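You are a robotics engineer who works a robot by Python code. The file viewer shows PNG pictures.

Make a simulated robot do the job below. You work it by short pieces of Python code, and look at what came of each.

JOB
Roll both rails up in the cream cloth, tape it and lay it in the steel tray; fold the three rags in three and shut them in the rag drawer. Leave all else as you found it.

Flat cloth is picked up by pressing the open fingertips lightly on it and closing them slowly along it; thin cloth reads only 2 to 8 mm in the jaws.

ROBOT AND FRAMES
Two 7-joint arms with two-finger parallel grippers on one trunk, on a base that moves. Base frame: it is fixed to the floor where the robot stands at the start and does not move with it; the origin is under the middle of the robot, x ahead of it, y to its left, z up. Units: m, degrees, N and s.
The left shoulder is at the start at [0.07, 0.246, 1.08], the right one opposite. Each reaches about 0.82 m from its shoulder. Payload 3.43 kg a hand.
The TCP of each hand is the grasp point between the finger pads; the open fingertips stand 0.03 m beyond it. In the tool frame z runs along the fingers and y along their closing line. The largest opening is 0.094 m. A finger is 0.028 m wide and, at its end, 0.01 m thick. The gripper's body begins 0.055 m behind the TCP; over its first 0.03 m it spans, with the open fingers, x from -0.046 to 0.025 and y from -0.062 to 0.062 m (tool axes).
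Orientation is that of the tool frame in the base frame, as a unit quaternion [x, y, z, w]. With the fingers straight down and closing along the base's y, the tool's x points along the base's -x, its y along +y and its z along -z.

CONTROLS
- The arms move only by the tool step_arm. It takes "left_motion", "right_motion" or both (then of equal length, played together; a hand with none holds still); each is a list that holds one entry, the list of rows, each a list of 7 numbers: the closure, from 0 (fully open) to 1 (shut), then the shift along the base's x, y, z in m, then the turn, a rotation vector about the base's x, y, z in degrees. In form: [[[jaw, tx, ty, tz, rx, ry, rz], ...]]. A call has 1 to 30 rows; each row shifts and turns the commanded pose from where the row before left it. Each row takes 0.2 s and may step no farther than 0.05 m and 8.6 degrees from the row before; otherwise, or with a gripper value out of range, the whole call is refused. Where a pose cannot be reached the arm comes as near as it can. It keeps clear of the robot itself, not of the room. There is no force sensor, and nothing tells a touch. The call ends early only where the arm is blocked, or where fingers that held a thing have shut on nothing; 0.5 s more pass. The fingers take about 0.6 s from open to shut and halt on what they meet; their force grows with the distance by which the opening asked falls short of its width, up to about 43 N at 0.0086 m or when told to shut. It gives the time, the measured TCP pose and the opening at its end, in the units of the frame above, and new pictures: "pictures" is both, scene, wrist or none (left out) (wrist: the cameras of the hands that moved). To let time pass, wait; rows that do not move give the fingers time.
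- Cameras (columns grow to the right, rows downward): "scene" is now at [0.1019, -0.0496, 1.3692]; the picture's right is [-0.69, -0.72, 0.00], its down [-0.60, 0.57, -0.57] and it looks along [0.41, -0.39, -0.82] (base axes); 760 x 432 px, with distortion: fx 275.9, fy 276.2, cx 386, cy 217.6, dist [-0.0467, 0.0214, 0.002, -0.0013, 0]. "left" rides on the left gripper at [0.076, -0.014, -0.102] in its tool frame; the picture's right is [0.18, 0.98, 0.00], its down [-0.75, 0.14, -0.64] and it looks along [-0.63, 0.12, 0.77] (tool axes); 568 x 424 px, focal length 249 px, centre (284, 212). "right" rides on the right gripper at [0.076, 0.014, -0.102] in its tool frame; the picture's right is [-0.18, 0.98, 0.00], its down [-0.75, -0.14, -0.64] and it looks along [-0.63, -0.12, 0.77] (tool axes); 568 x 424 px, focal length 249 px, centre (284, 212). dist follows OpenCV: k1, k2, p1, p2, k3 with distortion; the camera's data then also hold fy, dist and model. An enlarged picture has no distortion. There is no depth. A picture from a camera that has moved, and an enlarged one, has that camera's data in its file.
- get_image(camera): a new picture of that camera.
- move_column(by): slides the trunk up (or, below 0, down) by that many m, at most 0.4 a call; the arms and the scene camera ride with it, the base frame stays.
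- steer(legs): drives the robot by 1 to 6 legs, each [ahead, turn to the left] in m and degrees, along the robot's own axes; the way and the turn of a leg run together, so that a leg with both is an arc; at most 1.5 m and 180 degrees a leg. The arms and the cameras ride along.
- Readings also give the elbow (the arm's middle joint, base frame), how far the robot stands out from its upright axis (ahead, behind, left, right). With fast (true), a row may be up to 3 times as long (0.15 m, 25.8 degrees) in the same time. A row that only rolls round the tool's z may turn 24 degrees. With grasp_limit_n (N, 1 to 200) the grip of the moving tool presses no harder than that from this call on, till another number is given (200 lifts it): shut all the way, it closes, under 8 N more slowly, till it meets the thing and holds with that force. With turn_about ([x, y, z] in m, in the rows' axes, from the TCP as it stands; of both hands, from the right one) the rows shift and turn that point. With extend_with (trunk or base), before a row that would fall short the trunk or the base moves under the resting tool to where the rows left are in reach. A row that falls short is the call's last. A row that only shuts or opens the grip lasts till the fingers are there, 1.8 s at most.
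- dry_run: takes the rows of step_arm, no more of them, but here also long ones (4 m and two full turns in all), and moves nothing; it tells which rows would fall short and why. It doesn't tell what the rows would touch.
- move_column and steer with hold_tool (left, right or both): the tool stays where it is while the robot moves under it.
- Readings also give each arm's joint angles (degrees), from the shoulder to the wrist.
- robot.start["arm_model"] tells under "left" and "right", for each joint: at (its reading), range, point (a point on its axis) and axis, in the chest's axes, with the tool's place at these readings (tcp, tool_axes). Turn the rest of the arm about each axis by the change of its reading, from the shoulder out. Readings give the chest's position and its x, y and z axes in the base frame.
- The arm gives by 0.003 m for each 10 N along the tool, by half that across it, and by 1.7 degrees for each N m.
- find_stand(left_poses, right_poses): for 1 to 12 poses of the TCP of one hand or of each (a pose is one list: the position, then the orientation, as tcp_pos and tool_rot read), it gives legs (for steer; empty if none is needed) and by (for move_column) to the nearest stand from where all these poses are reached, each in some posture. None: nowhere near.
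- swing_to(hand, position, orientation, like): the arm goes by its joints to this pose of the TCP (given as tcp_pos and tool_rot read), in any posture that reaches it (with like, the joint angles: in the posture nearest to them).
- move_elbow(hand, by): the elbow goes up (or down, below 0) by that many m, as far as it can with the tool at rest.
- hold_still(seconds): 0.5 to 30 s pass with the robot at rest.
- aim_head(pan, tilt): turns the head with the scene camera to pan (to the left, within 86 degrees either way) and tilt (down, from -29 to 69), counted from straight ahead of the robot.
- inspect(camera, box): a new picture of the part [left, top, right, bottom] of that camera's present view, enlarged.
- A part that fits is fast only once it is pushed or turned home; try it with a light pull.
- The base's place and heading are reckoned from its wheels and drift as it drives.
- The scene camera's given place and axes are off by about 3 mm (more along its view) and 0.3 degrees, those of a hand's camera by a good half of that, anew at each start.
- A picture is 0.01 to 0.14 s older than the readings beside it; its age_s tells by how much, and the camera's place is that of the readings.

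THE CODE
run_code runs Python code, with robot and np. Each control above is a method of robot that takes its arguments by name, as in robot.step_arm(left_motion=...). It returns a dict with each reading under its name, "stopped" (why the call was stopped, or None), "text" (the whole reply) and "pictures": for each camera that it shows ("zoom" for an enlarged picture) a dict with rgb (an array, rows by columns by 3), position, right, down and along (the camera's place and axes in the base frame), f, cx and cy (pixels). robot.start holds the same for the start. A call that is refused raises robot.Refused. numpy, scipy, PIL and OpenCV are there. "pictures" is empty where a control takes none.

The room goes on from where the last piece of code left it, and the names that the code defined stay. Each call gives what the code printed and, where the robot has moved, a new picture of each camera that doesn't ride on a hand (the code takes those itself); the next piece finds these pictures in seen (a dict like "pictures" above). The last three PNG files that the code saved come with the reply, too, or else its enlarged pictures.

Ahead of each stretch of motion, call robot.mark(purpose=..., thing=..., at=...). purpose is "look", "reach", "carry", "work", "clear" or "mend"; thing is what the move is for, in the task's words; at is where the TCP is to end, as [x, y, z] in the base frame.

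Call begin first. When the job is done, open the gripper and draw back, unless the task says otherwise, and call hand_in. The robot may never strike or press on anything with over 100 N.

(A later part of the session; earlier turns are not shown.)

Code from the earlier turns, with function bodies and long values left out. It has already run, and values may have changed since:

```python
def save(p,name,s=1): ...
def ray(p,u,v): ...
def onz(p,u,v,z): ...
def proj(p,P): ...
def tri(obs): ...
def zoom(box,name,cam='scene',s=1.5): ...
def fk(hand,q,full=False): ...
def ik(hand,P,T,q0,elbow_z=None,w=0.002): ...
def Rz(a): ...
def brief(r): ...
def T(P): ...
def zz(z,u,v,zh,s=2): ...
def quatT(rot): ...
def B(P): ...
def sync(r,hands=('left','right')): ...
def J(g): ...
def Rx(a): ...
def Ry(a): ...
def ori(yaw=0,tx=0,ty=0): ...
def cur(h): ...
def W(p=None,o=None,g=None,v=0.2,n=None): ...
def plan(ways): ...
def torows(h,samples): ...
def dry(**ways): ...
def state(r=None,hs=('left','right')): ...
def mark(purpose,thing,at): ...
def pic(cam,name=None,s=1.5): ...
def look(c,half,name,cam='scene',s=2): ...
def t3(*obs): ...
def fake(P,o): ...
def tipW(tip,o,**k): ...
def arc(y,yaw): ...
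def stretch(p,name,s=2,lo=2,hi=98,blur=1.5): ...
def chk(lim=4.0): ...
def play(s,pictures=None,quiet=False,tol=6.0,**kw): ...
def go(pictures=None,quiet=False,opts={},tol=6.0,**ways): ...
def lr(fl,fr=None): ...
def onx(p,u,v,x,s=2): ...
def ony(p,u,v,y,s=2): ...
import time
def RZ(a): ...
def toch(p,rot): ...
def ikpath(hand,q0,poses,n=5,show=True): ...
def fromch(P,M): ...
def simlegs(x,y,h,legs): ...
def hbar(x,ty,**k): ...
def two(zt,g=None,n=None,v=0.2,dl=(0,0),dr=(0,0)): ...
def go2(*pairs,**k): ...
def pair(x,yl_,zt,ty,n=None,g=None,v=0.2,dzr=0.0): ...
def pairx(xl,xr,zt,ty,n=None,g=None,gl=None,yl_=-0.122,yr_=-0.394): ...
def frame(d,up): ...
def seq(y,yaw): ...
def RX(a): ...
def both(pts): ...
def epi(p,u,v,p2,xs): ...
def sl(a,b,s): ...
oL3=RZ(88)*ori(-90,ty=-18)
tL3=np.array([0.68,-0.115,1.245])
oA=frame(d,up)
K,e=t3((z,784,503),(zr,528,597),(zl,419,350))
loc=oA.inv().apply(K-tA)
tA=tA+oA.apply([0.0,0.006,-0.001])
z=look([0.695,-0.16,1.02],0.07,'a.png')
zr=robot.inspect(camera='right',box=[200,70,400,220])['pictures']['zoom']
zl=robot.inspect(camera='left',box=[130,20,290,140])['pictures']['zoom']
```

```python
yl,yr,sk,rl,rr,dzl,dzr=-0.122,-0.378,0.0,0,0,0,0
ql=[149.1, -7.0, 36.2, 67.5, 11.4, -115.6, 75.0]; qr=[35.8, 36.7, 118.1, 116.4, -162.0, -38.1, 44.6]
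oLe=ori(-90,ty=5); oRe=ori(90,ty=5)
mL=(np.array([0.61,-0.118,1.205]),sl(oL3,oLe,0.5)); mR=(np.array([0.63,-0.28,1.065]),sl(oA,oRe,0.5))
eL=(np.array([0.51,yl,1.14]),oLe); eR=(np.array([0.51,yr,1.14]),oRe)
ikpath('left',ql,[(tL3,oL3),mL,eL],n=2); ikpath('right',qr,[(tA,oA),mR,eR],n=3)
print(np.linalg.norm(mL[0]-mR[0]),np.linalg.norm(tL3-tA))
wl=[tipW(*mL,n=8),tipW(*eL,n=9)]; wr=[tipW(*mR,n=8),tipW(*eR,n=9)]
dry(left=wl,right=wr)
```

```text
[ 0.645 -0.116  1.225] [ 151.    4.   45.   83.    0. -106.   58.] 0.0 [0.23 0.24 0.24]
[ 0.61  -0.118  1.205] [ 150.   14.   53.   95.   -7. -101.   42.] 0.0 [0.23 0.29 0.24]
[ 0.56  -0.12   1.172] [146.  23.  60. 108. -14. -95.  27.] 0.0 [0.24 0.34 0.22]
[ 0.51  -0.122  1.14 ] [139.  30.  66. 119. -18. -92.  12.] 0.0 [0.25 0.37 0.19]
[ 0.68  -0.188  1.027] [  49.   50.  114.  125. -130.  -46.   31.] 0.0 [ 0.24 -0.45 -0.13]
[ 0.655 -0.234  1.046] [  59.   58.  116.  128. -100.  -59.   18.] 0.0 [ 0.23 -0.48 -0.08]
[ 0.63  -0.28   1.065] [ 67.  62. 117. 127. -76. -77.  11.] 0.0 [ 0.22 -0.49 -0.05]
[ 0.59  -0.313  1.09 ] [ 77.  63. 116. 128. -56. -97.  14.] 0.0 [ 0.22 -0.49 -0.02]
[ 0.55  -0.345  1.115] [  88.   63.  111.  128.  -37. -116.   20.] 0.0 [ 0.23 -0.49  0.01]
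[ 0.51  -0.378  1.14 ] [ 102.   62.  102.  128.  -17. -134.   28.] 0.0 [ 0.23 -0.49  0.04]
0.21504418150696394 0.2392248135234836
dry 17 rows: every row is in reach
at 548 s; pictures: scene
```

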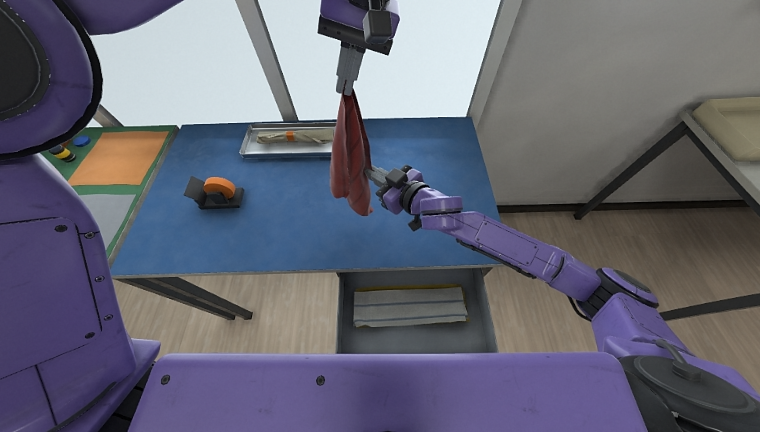

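```python
yl,yr=-0.123,-0.373
mL=(np.array([0.62,-0.118,1.23]),sl(oL3,oLe,0.5)); mR=(np.array([0.64,-0.27,1.10]),sl(oA,oRe,0.5))
eL=(np.array([0.505,yl,1.14]),oLe); eR=(np.array([0.505,yr,1.14]),oRe)
wl=[tipW(*mL,n=8),tipW(*eL,n=9)]; wr=[tipW(*mR,n=8),tipW(*eR,n=9)]
mark('carry','red rag',[0.508,yr,1.17])
r=go(left=wl,right=wr)
time.sleep(2)
z=look([0.50,-0.25,1.0],0.2,'a.png')
zl=robot.inspect(camera='left',box=[210,50,370,170])['pictures']['zoom']; save(zl,'b.png',2)
zr=robot.inspect(camera='right',box=[200,50,360,170])['pictures']['zoom']; save(zr,'c.png',2)
```

```text
t=551.9 left at [ 0.507  -0.1219  1.1697] err [-0.595   1.0985 -0.1858] mm 0.2deg gap 0.0019 q [141.7, 29.0, 64.3, 119.5, -17.1, -90.0, 11.0] el [0.4217 0.1894 1.432 ] chest z 1.2307
t=551.9 right at [ 0.5072 -0.3721  1.1695] err [-0.367   0.9465 -0.3858] mm 0.2deg gap 0.0019 q [105.4, 62.3, 98.5, 129.0, -17.8, -131.0, 26.4] el [ 0.3734 -0.6617  1.277 ] chest z 1.2307
at 555 s; pictures: scene, a.png, b.png, c.png
```

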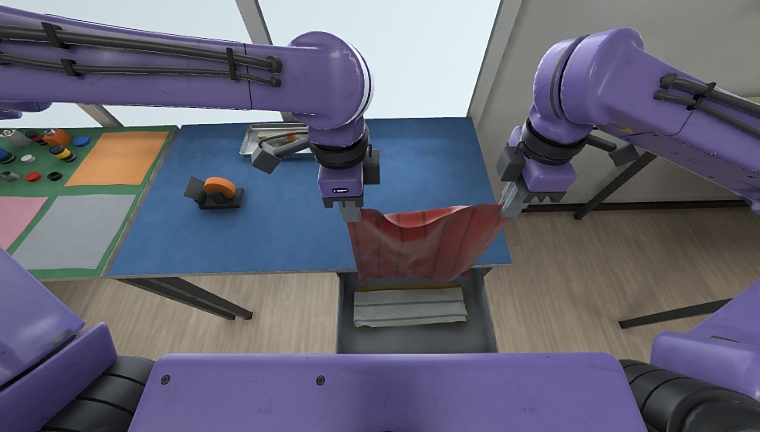

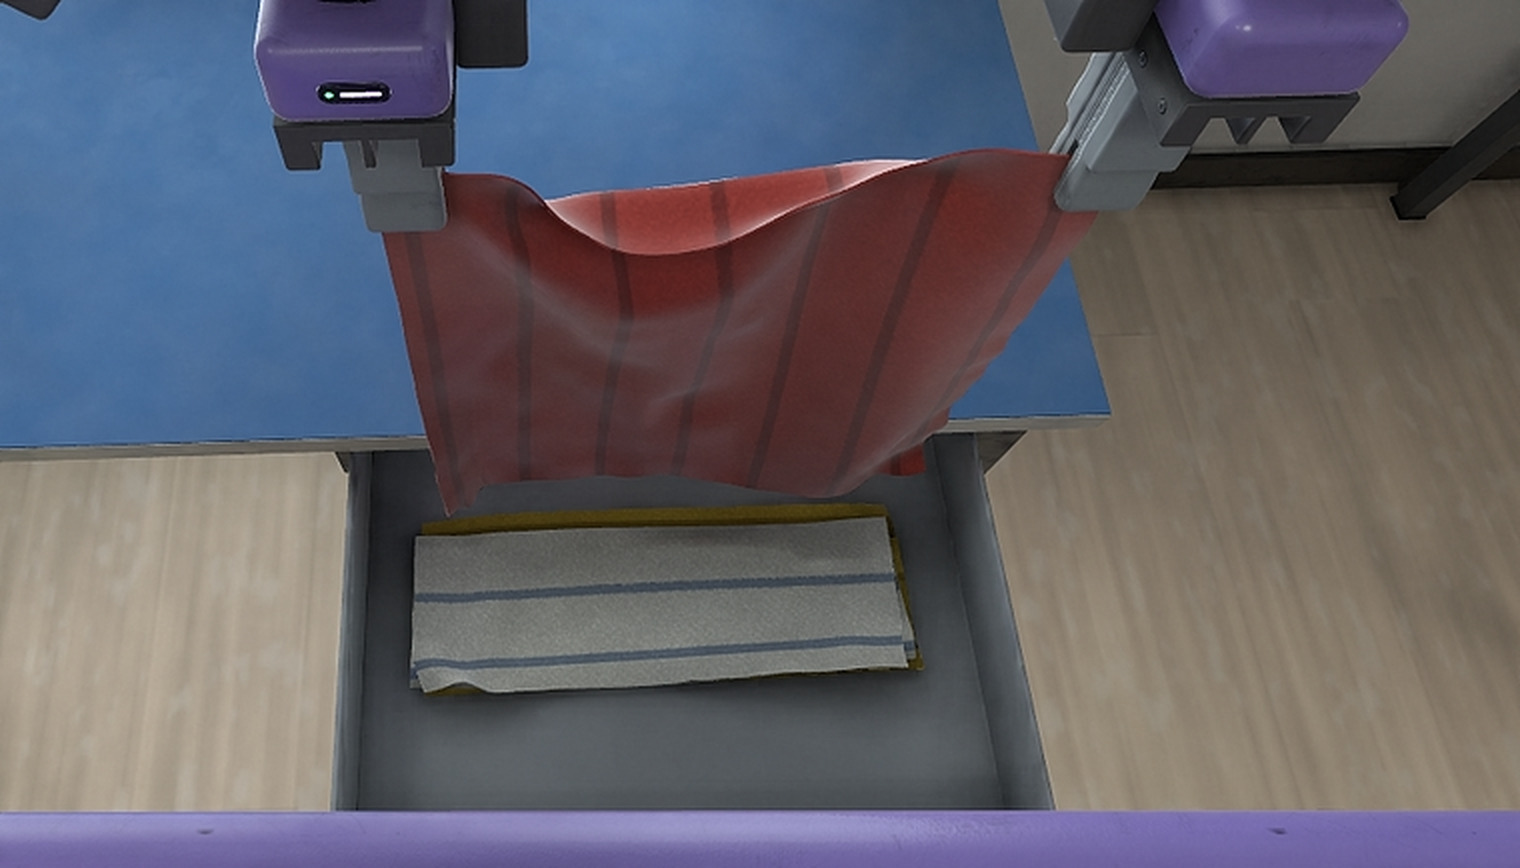

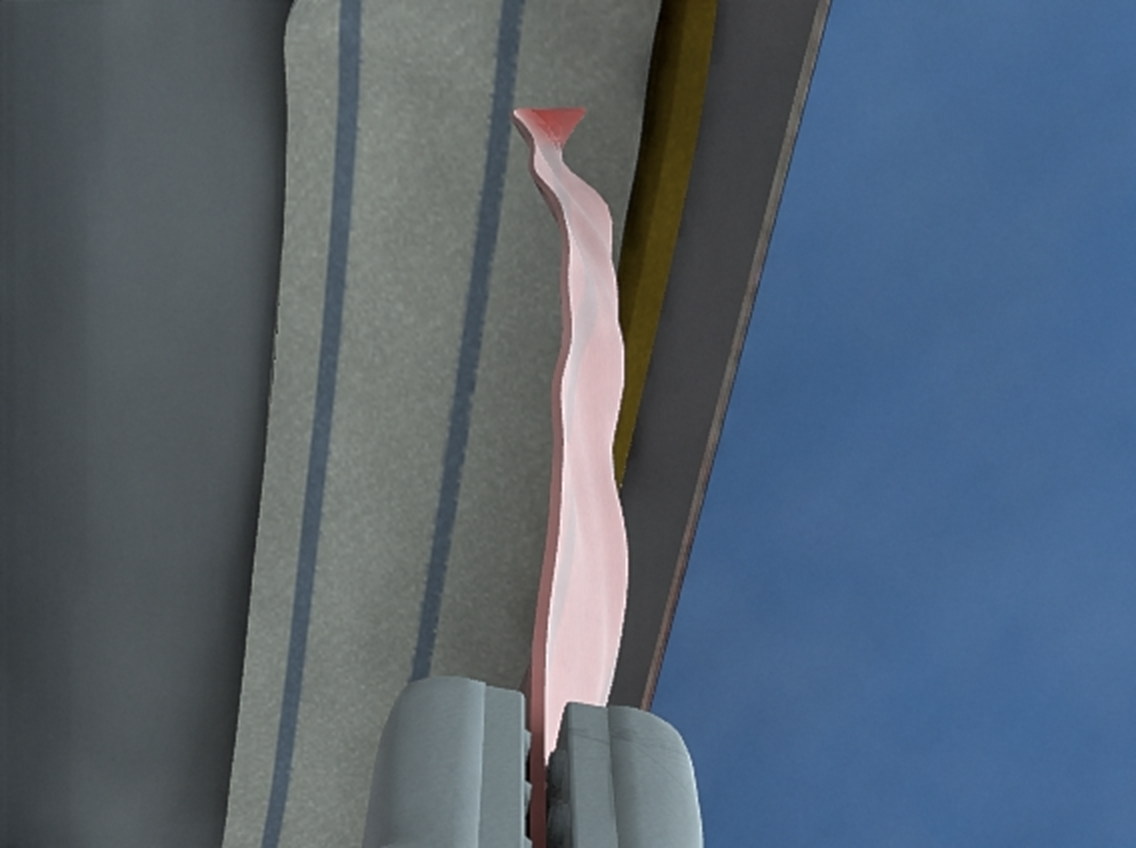

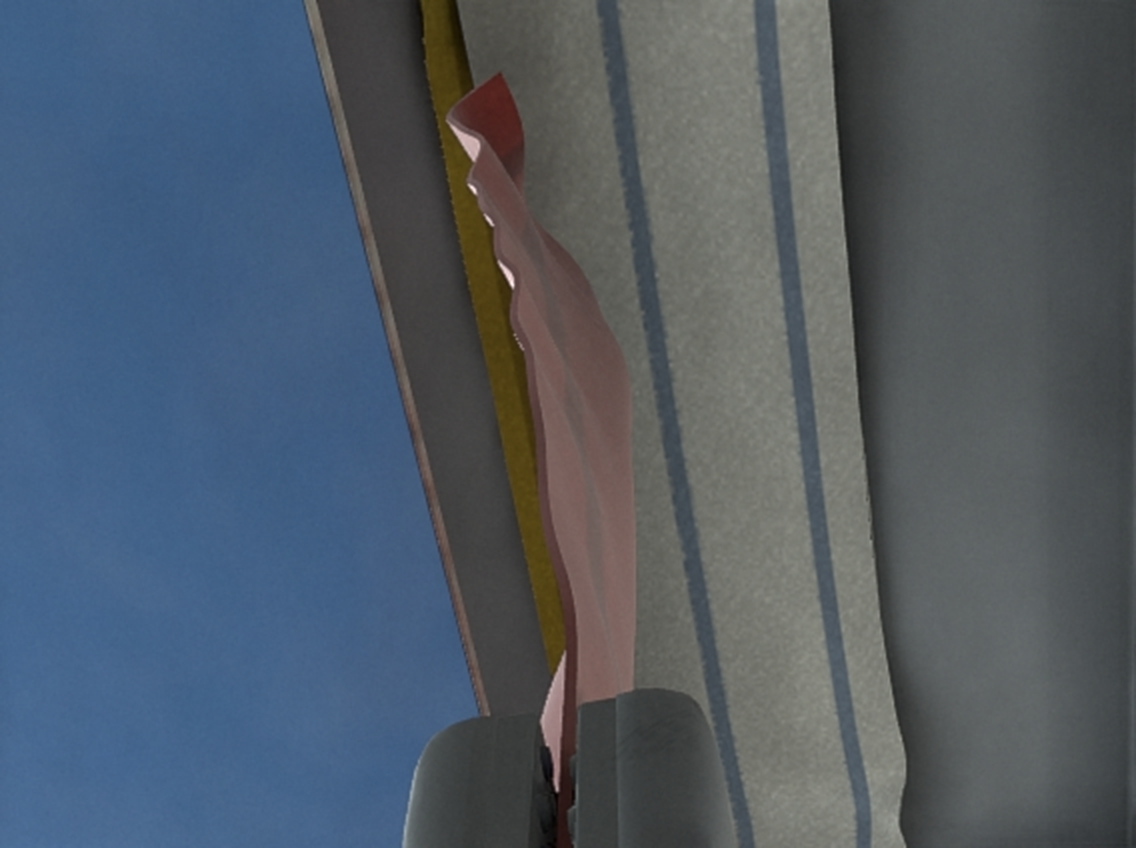

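```python
print(t3((z,447,516),(zl,514,112)),t3((z,923,473),(zr,500,73)))
yl,yr=-0.107,-0.380
mark('carry','red rag',[0.505,yr,1.08])
r=go(**both([(0.50,1.05,8,6)]))
time.sleep(1.5)
z=look([0.49,-0.25,0.90],0.19,'a.png')
zl=robot.inspect(camera='left',box=[210,50,370,170])['pictures']['zoom']; save(zl,'b.png',2)
zr=robot.inspect(camera='right',box=[200,50,360,170])['pictures']['zoom']; save(zr,'c.png',2)
```

```text
(array([ 0.4742, -0.1154,  0.8428]), [0.0003, 0.0003]) (array([ 0.4961, -0.3878,  0.835 ]), [0.0035, 0.0035])
t=556.8 left at [ 0.5033 -0.1061  1.0794] err [-0.8523  0.8967 -0.308 ] mm 0.3deg gap 0.0019 q [131.6, 30.2, 58.7, 125.0, -31.9, -79.7, 10.0] el [0.4545 0.1948 1.394 ] chest z 1.2307
t=556.8 right at [ 0.5037 -0.3791  1.0795] err [-0.4764  0.8609 -0.208 ] mm 0.3deg gap 0.0019 q [90.4, 65.7, 96.8, 132.9, -35.7, -121.5, 18.0] el [ 0.3657 -0.6712  1.235 ] chest z 1.2307
at 557 s; pictures: scene, a.png, b.png, c.png
```

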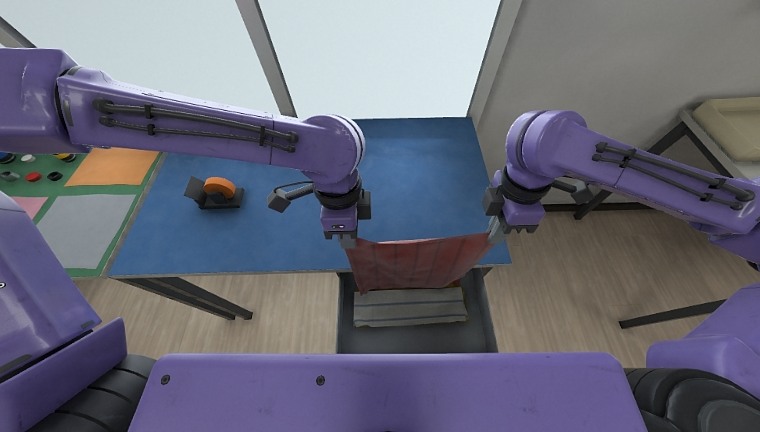

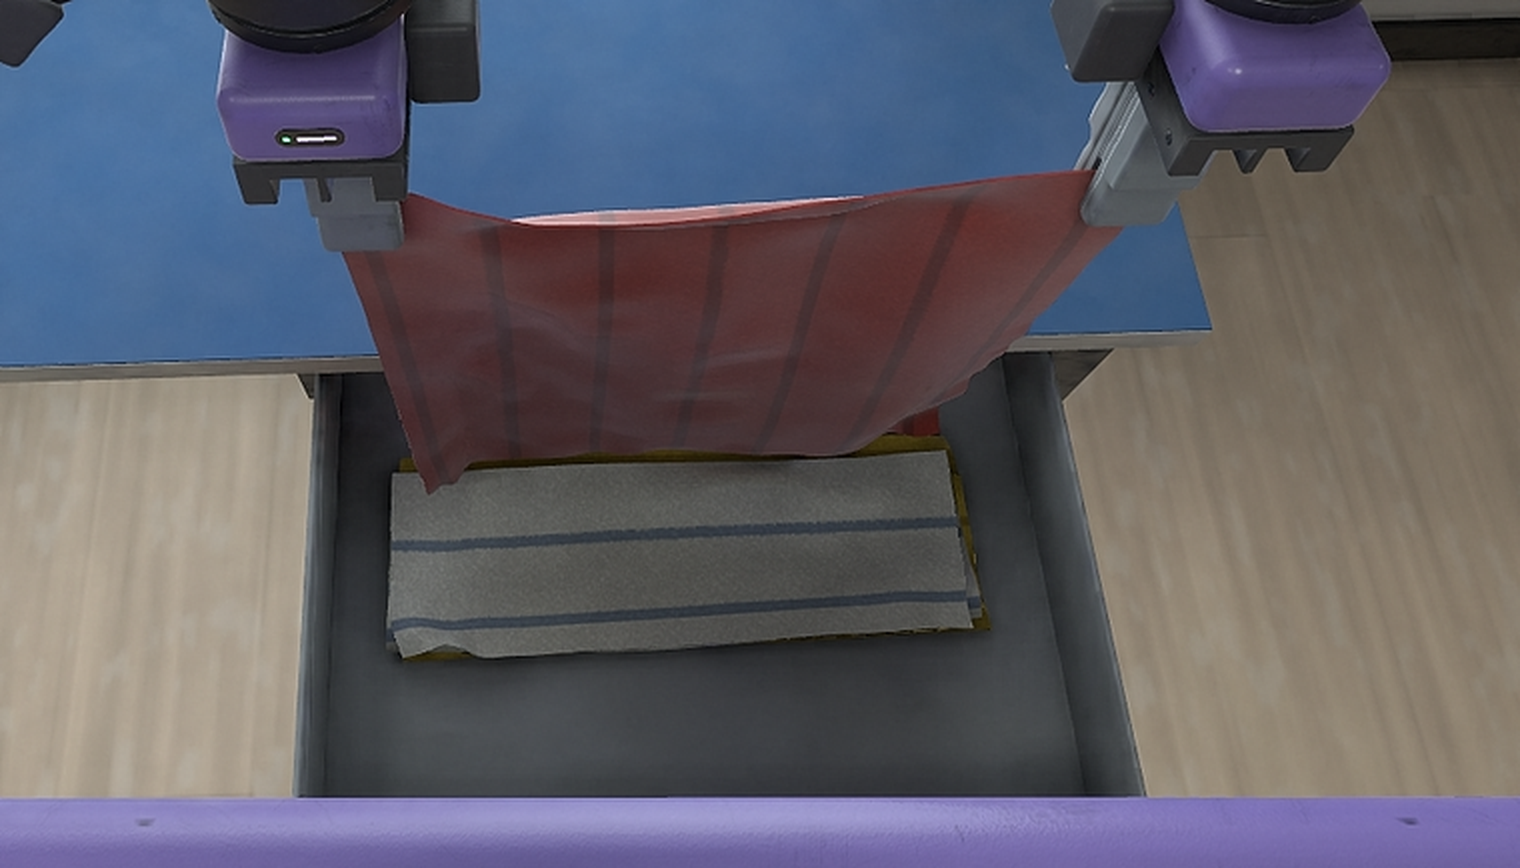

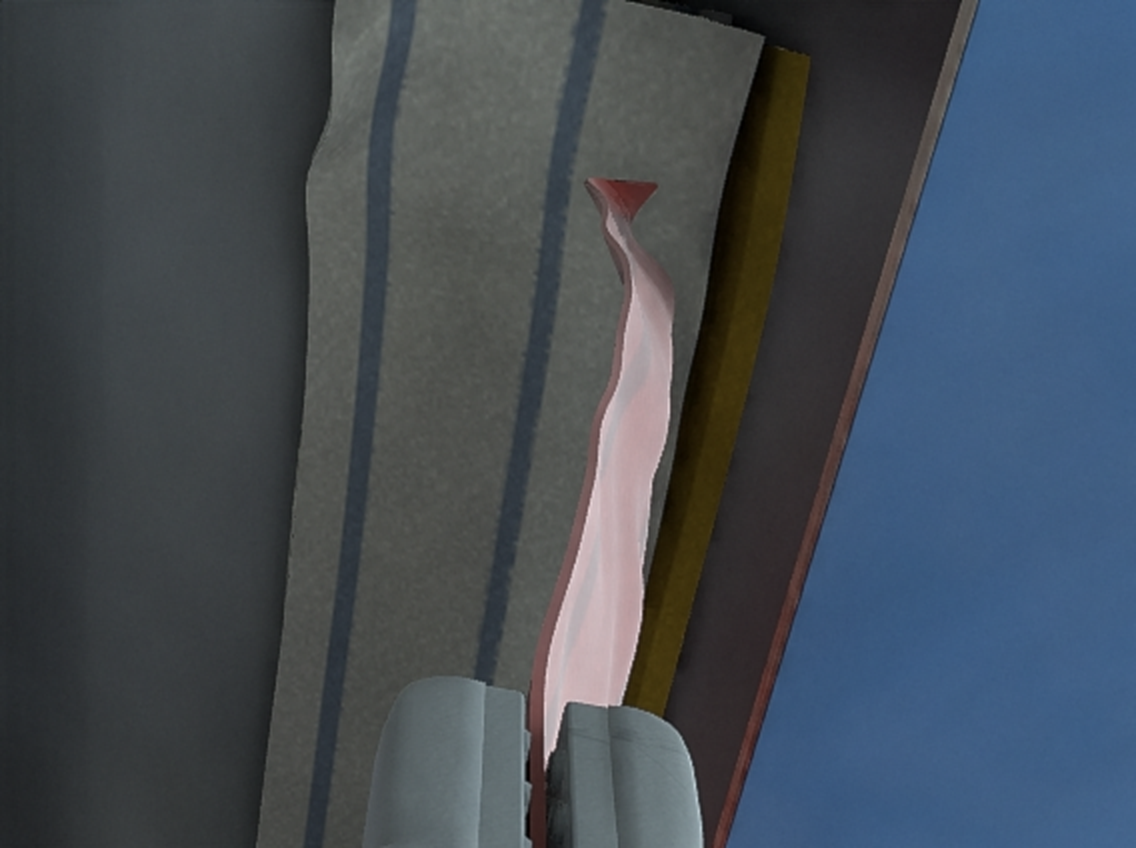

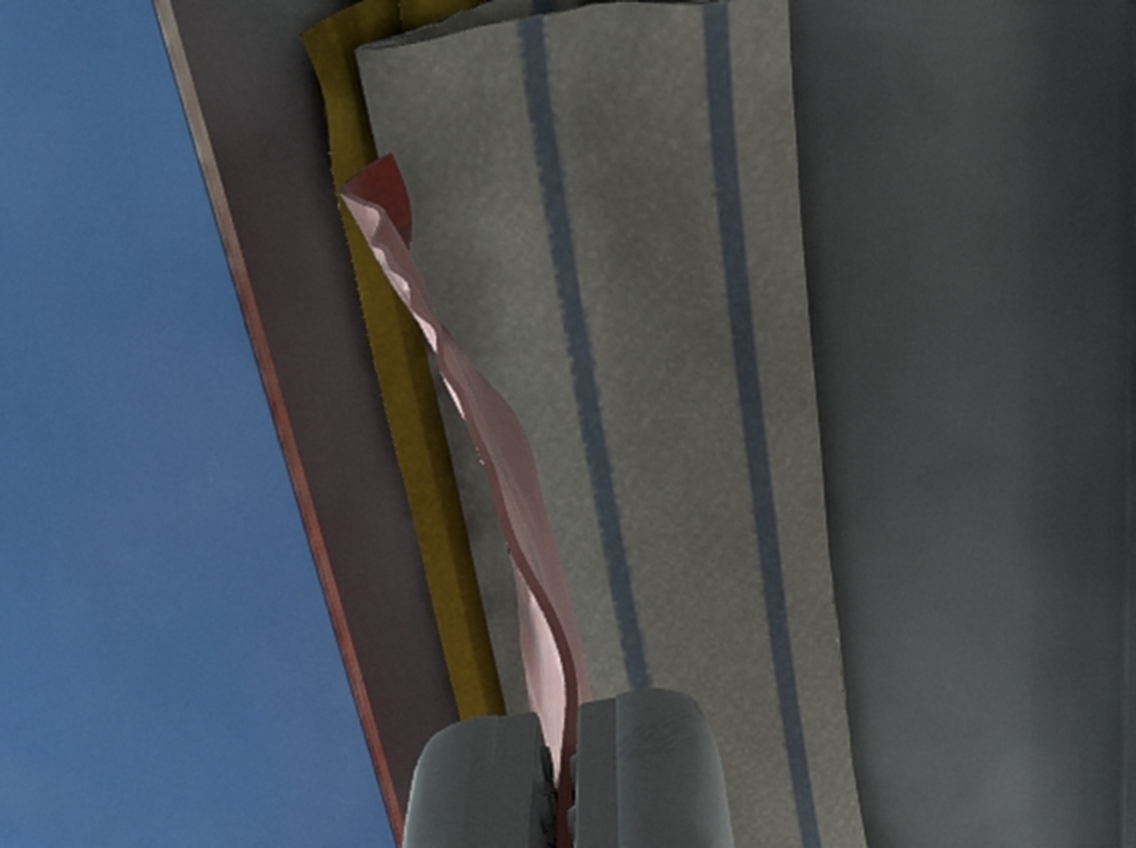

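```python
yl,yr=-0.102,-0.383; dzl,dzr=-0.002,0.002; sk=-0.003
P1=[(0.506,1.022,9,3),(0.483,1.001,13,2),(0.432,0.969,21,4),(0.34,0.896,32,7)]
dry(**both(P1))
mark('work','red rag',[0.353,yr,0.923])
r=go(**both(P1))
z=look([0.44,-0.25,0.76],0.19,'a.png')
pl=pic('left','b.png',2); pr=pic('right','c.png',2)
```

```text
dry 16 rows: every row is in reach
t=560.7 left at [ 0.359  -0.1018  0.9193] err [ 0.0664  0.2345 -0.1414] mm 0.4deg gap 0.0019 q [105.5, 22.6, 48.0, 130.5, -46.5, -58.4, 8.4] el [0.5169 0.16   1.284 ] chest z 1.2294
t=560.7 right at [ 0.3525 -0.3818  0.9233] err [-0.3628  1.2    -0.1414] mm 0.6deg gap 0.0019 q [65.0, 71.1, 82.0, 140.8, -56.3, -106.3, 11.8] el [ 0.3283 -0.6822  1.174 ] chest z 1.2294
at 561 s; pictures: scene, a.png, b.png, c.png
```

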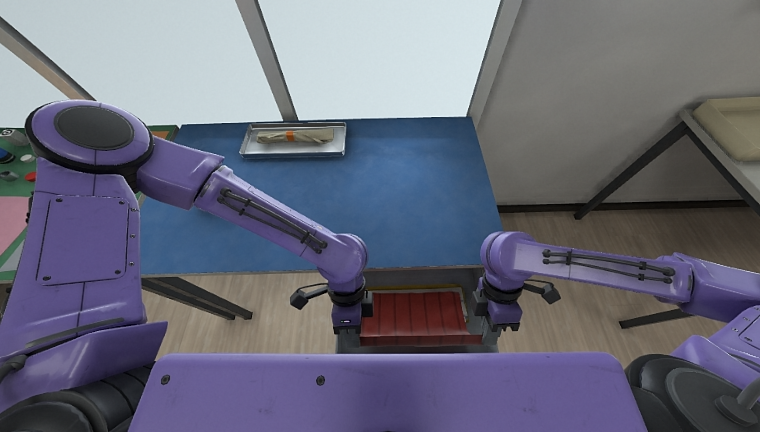

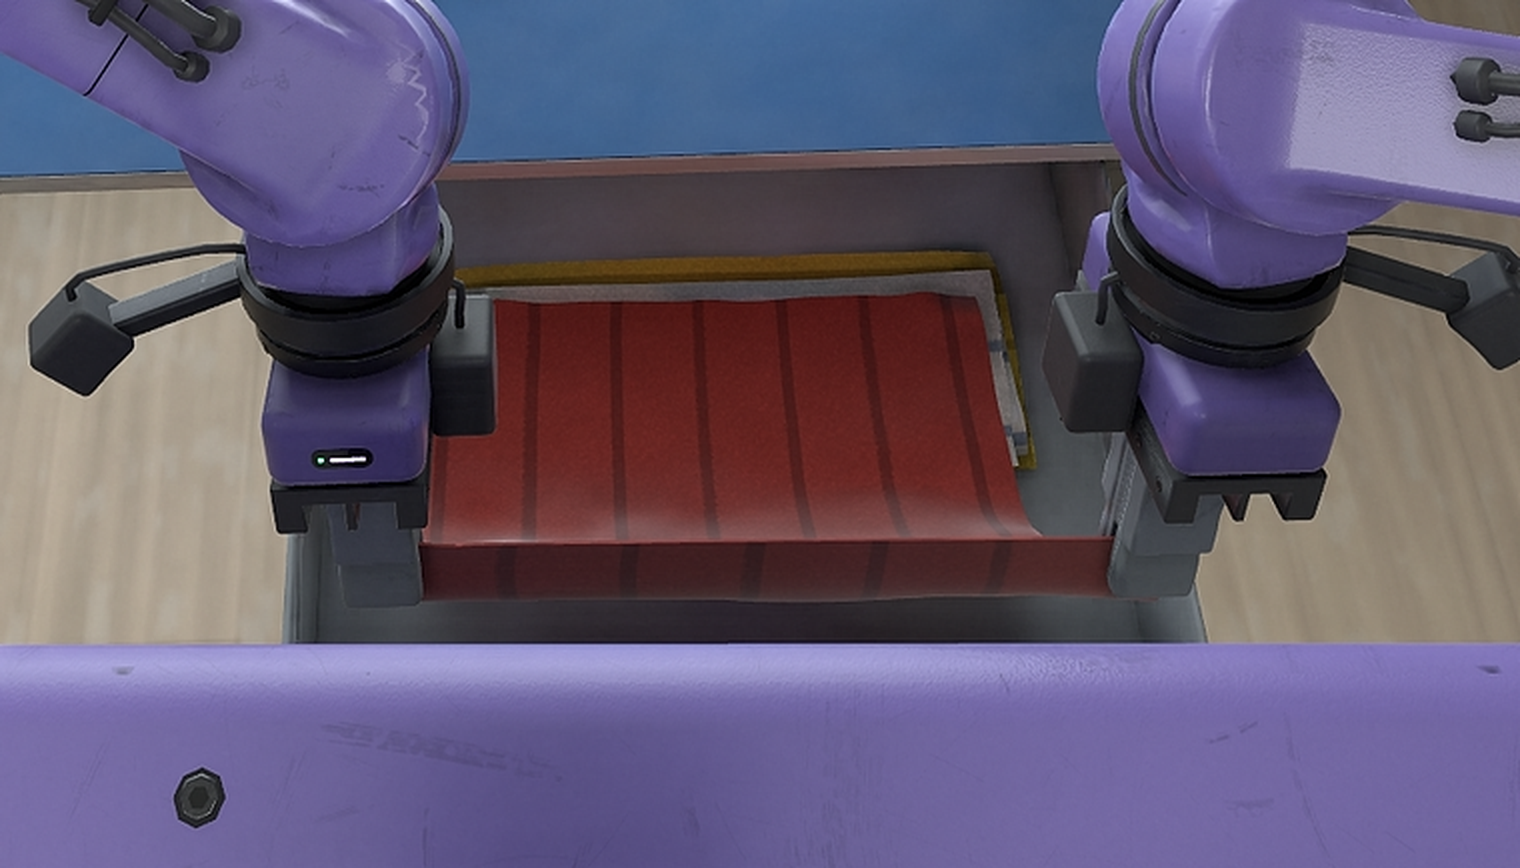

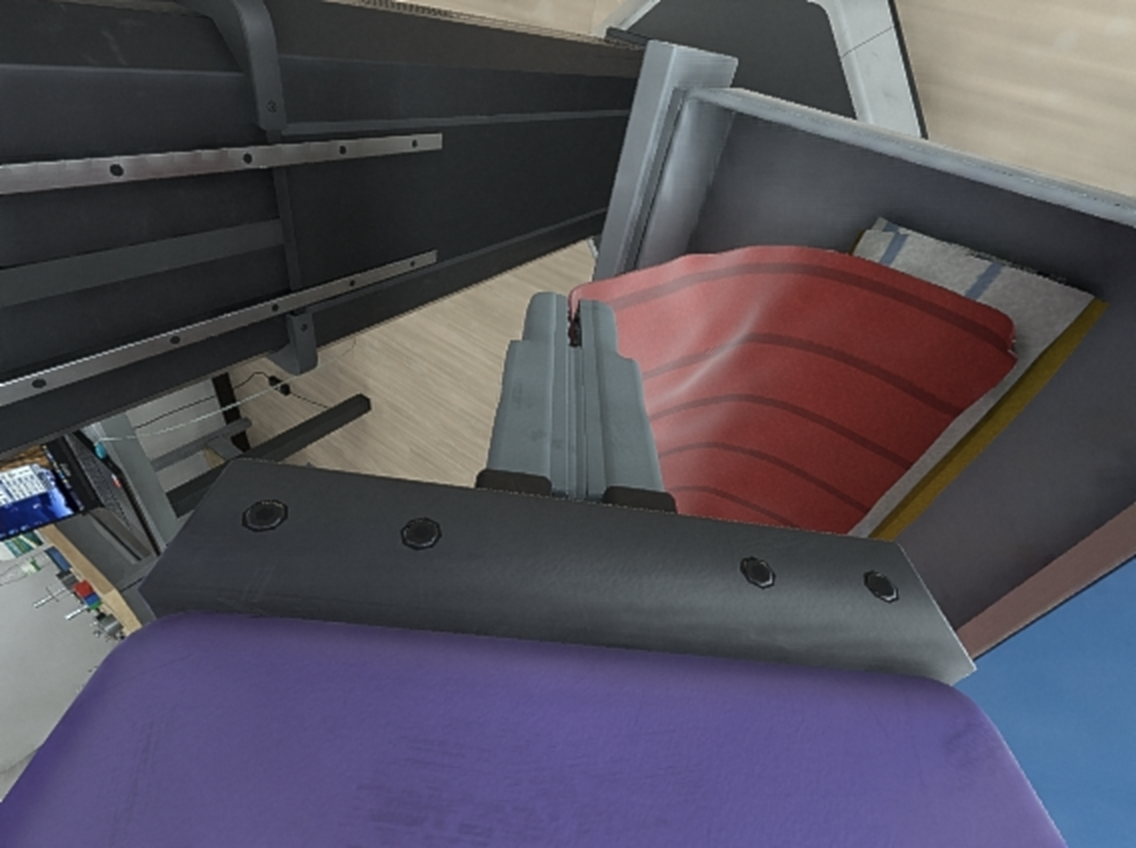

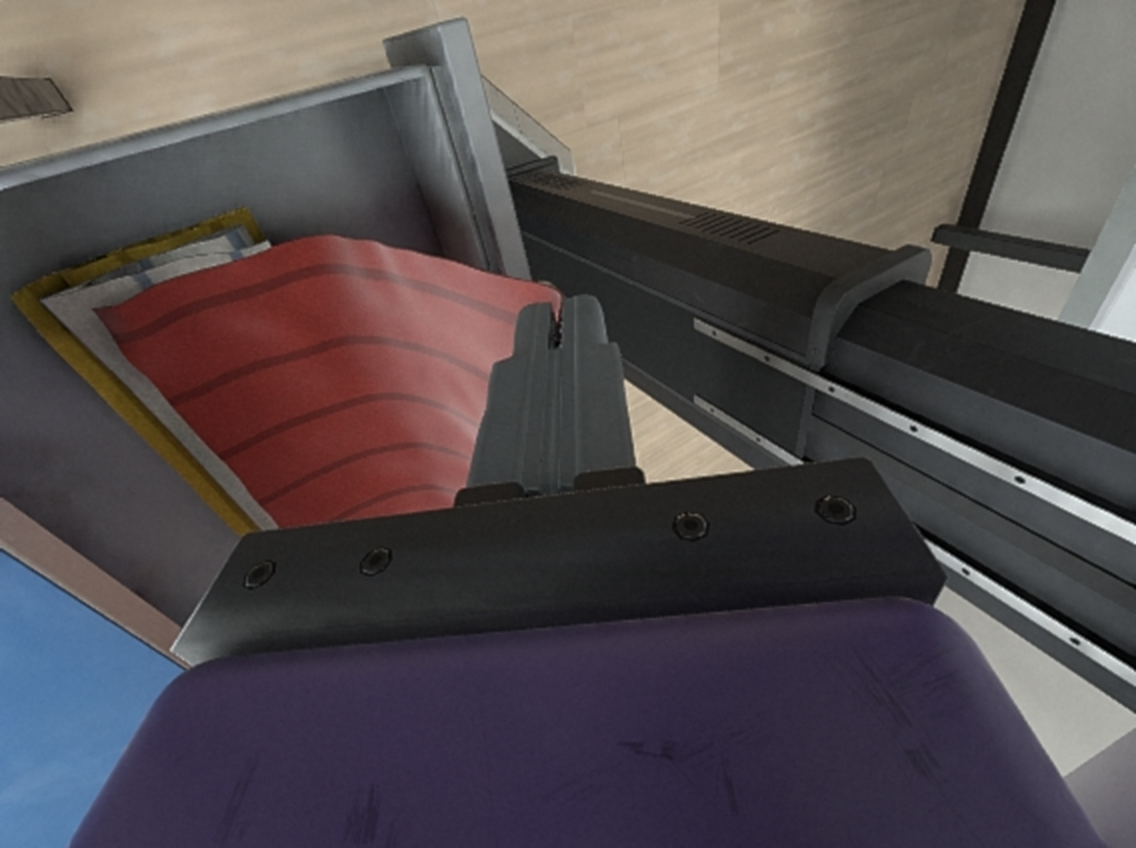

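```python
print('R',t3((z,976,297),(pr,94,309)),[np.round(zz(z,*uv,0.707),3) for uv in [(500,302),(700,300),(900,294)]],zz(pl,1016,358,0.707),zz(pl,1010,320,0.707))
zl=robot.inspect(camera='left',box=[450,125,550,200])['pictures']['zoom']; save(zl,'b.png',2)
```

```text
R (array([ 0.4879, -0.3904,  0.7055]), [0.0008, 0.0008]) [array([ 0.494, -0.141,  0.707]), array([ 0.491, -0.246,  0.707]), array([ 0.491, -0.351,  0.707])] [ 0.4941 -0.1145  0.707 ] [ 0.4809 -0.0991  0.707 ]
at 561 s; pictures: b.png
```

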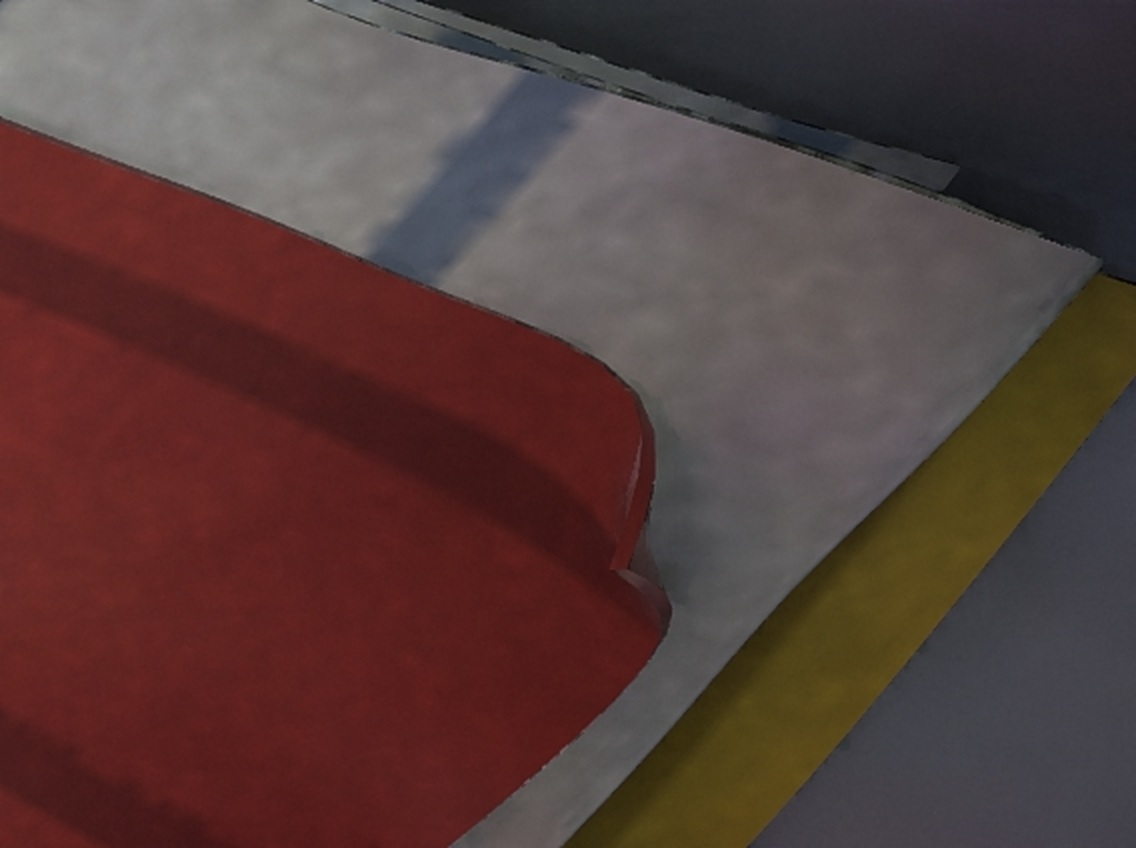

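```python
sk=0.0; Xf=0.491; hs=0.706
mark('work','red rag',[Xf+0.012,yr,hs+0.148])
r=go(**both([(Xf-0.105,hs+0.185,22,3),(Xf-0.04,hs+0.155,10,4),(Xf+0.012,hs+0.118,0,5)]))
z=look([0.44,-0.25,0.76],0.19,'a.png')
pl=pic('left','b.png',2); pr=pic('right','c.png',2)
```

```text
t=564.1 left at [ 0.5021 -0.1023  0.8519] err [-0.8991 -0.2932 -0.1   ] mm 0.4deg gap 0.0019 q [108.0, 13.0, 38.9, 119.5, -84.0, -47.7, 25.2] el [0.5247 0.1154 1.297 ] chest z 1.2299
t=564.1 right at [ 0.5027 -0.3816  0.8554] err [-0.3413  1.3673 -0.6   ] mm 0.5deg gap 0.0019 q [57.8, 63.6, 88.2, 127.2, -94.1, -88.9, 2.2] el [ 0.3514 -0.665   1.146 ] chest z 1.2299
at 564 s; pictures: scene, a.png, b.png, c.png
```

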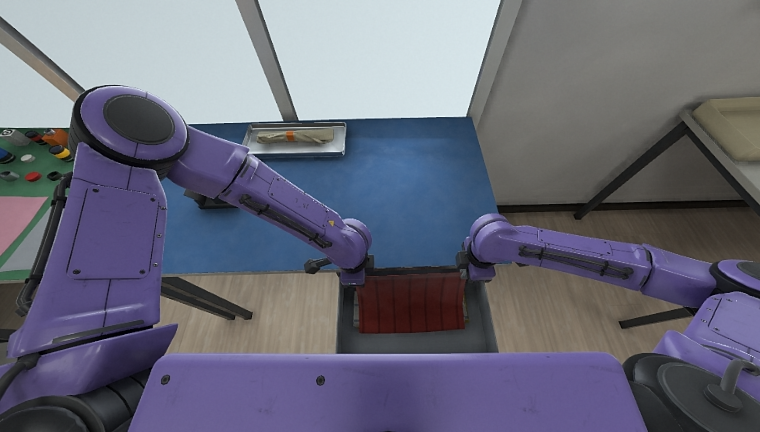

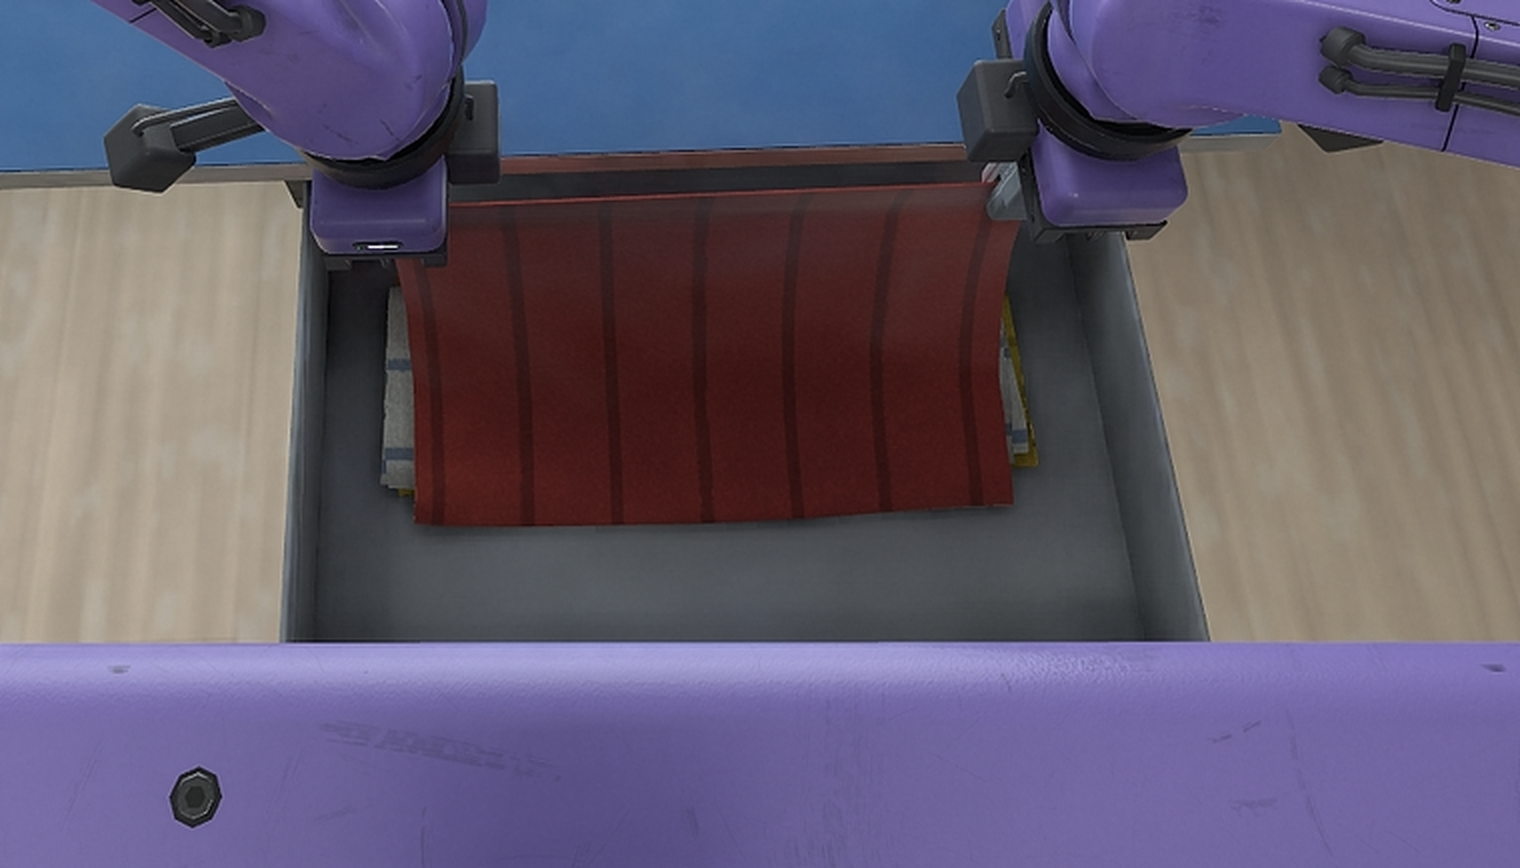

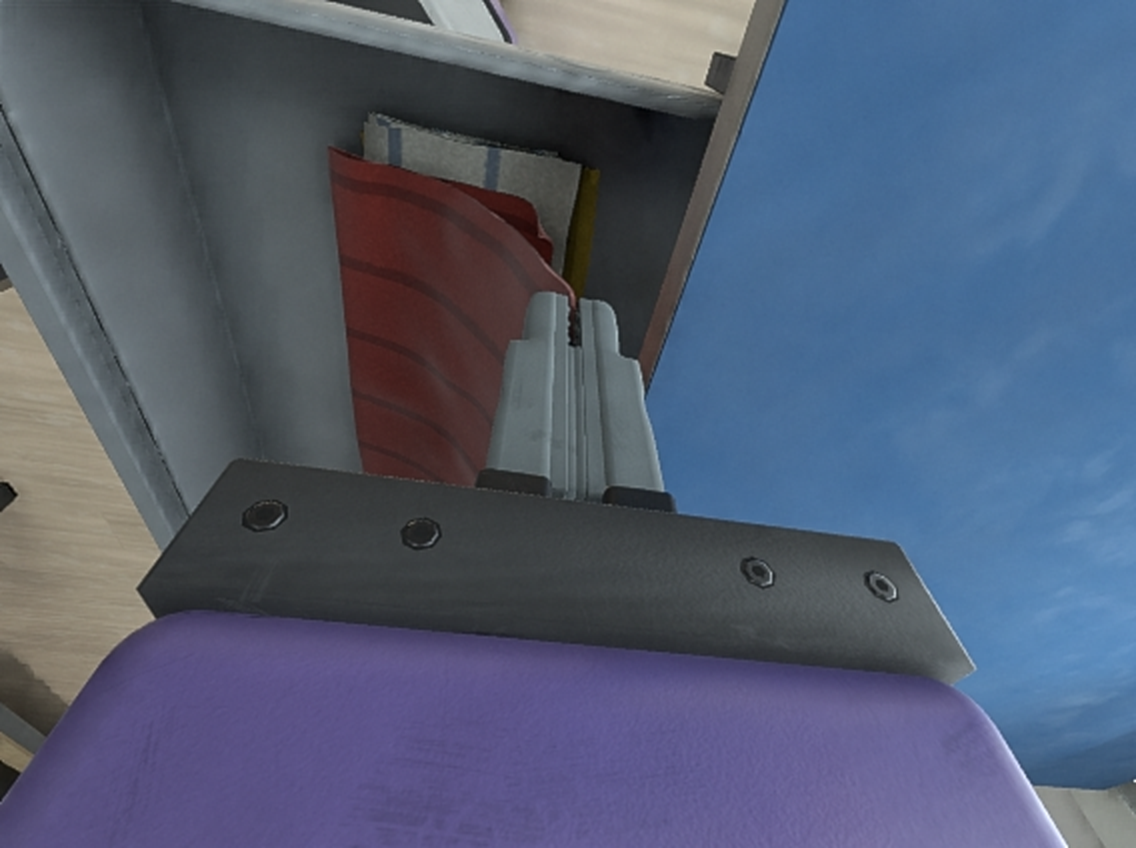

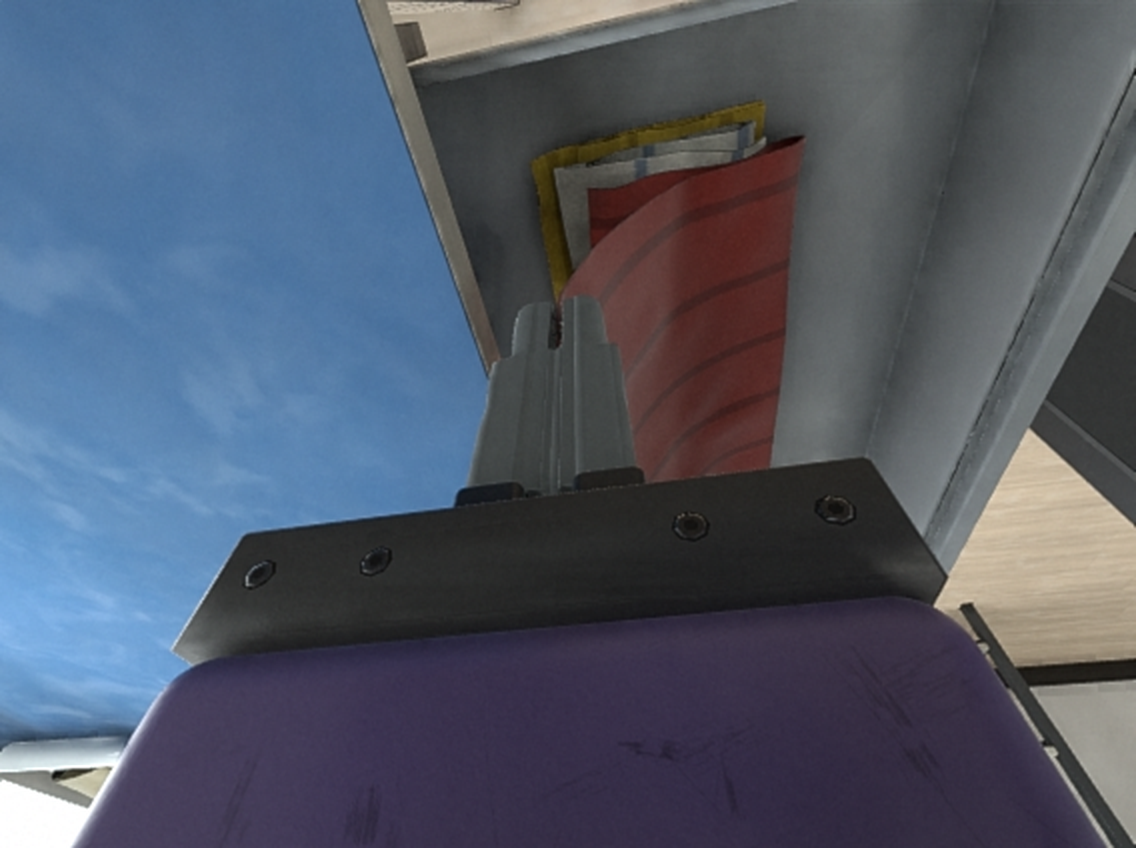

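```python
print('fold1 L',t3((z,414,522),(pl,329,147)),'R',t3((z,1013,504),(pr,805,137)),'mid',zz(z,710,523,0.706))
print('free R',zz(pr,588,188,0.706),'L',zz(pl,553,240,0.706))
```

```text
fold1 L (array([ 0.3872, -0.0958,  0.6938]), [0.0025, 0.0025]) R (array([ 0.3886, -0.3921,  0.6967]), [0.002, 0.002]) mid [ 0.3821 -0.2425  0.706 ]
free R [ 0.492  -0.3901  0.706 ] L [ 0.4953 -0.113   0.706 ]
at 564 s; pictures: none, as the robot has not moved
```

```python
P2=[(0.507,0.783,-10,4),(0.497,0.770,-13,2),(0.458,0.758,-16,3),(0.418,0.733,-19,4)]
dry(**both(P2+[(0.412,0.729,-19,1),(0.386,0.733,-13,2),(0.385,0.81,5,3)]))
mark('work','red rag',[0.408,yr,0.761])
r=go(**both(P2))
z=look([0.44,-0.25,0.74],0.19,'a.png')
pl=pic('left','b.png',2); pr=pic('right','c.png',2)
```

```text
dry 19 rows: every row is in reach
t=567.4 left at [ 0.4076 -0.1021  0.7588] err [-0.6125 -0.0813 -0.5656] mm 0.4deg gap 0.0019 q [84.7, -1.2, 31.8, 121.8, -125.1, -75.8, 83.3] el [0.5282 0.0466 1.178 ] chest z 1.2299
t=567.4 right at [ 0.4074 -0.3817  0.7627] err [-0.7942  1.2581 -0.6656] mm 0.6deg gap 0.0019 q [36.4, 66.3, 75.2, 131.7, -154.9, -74.5, 23.1] el [ 0.2987 -0.67    1.111 ] chest z 1.2299
at 567 s; pictures: scene, a.png, b.png, c.png
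```

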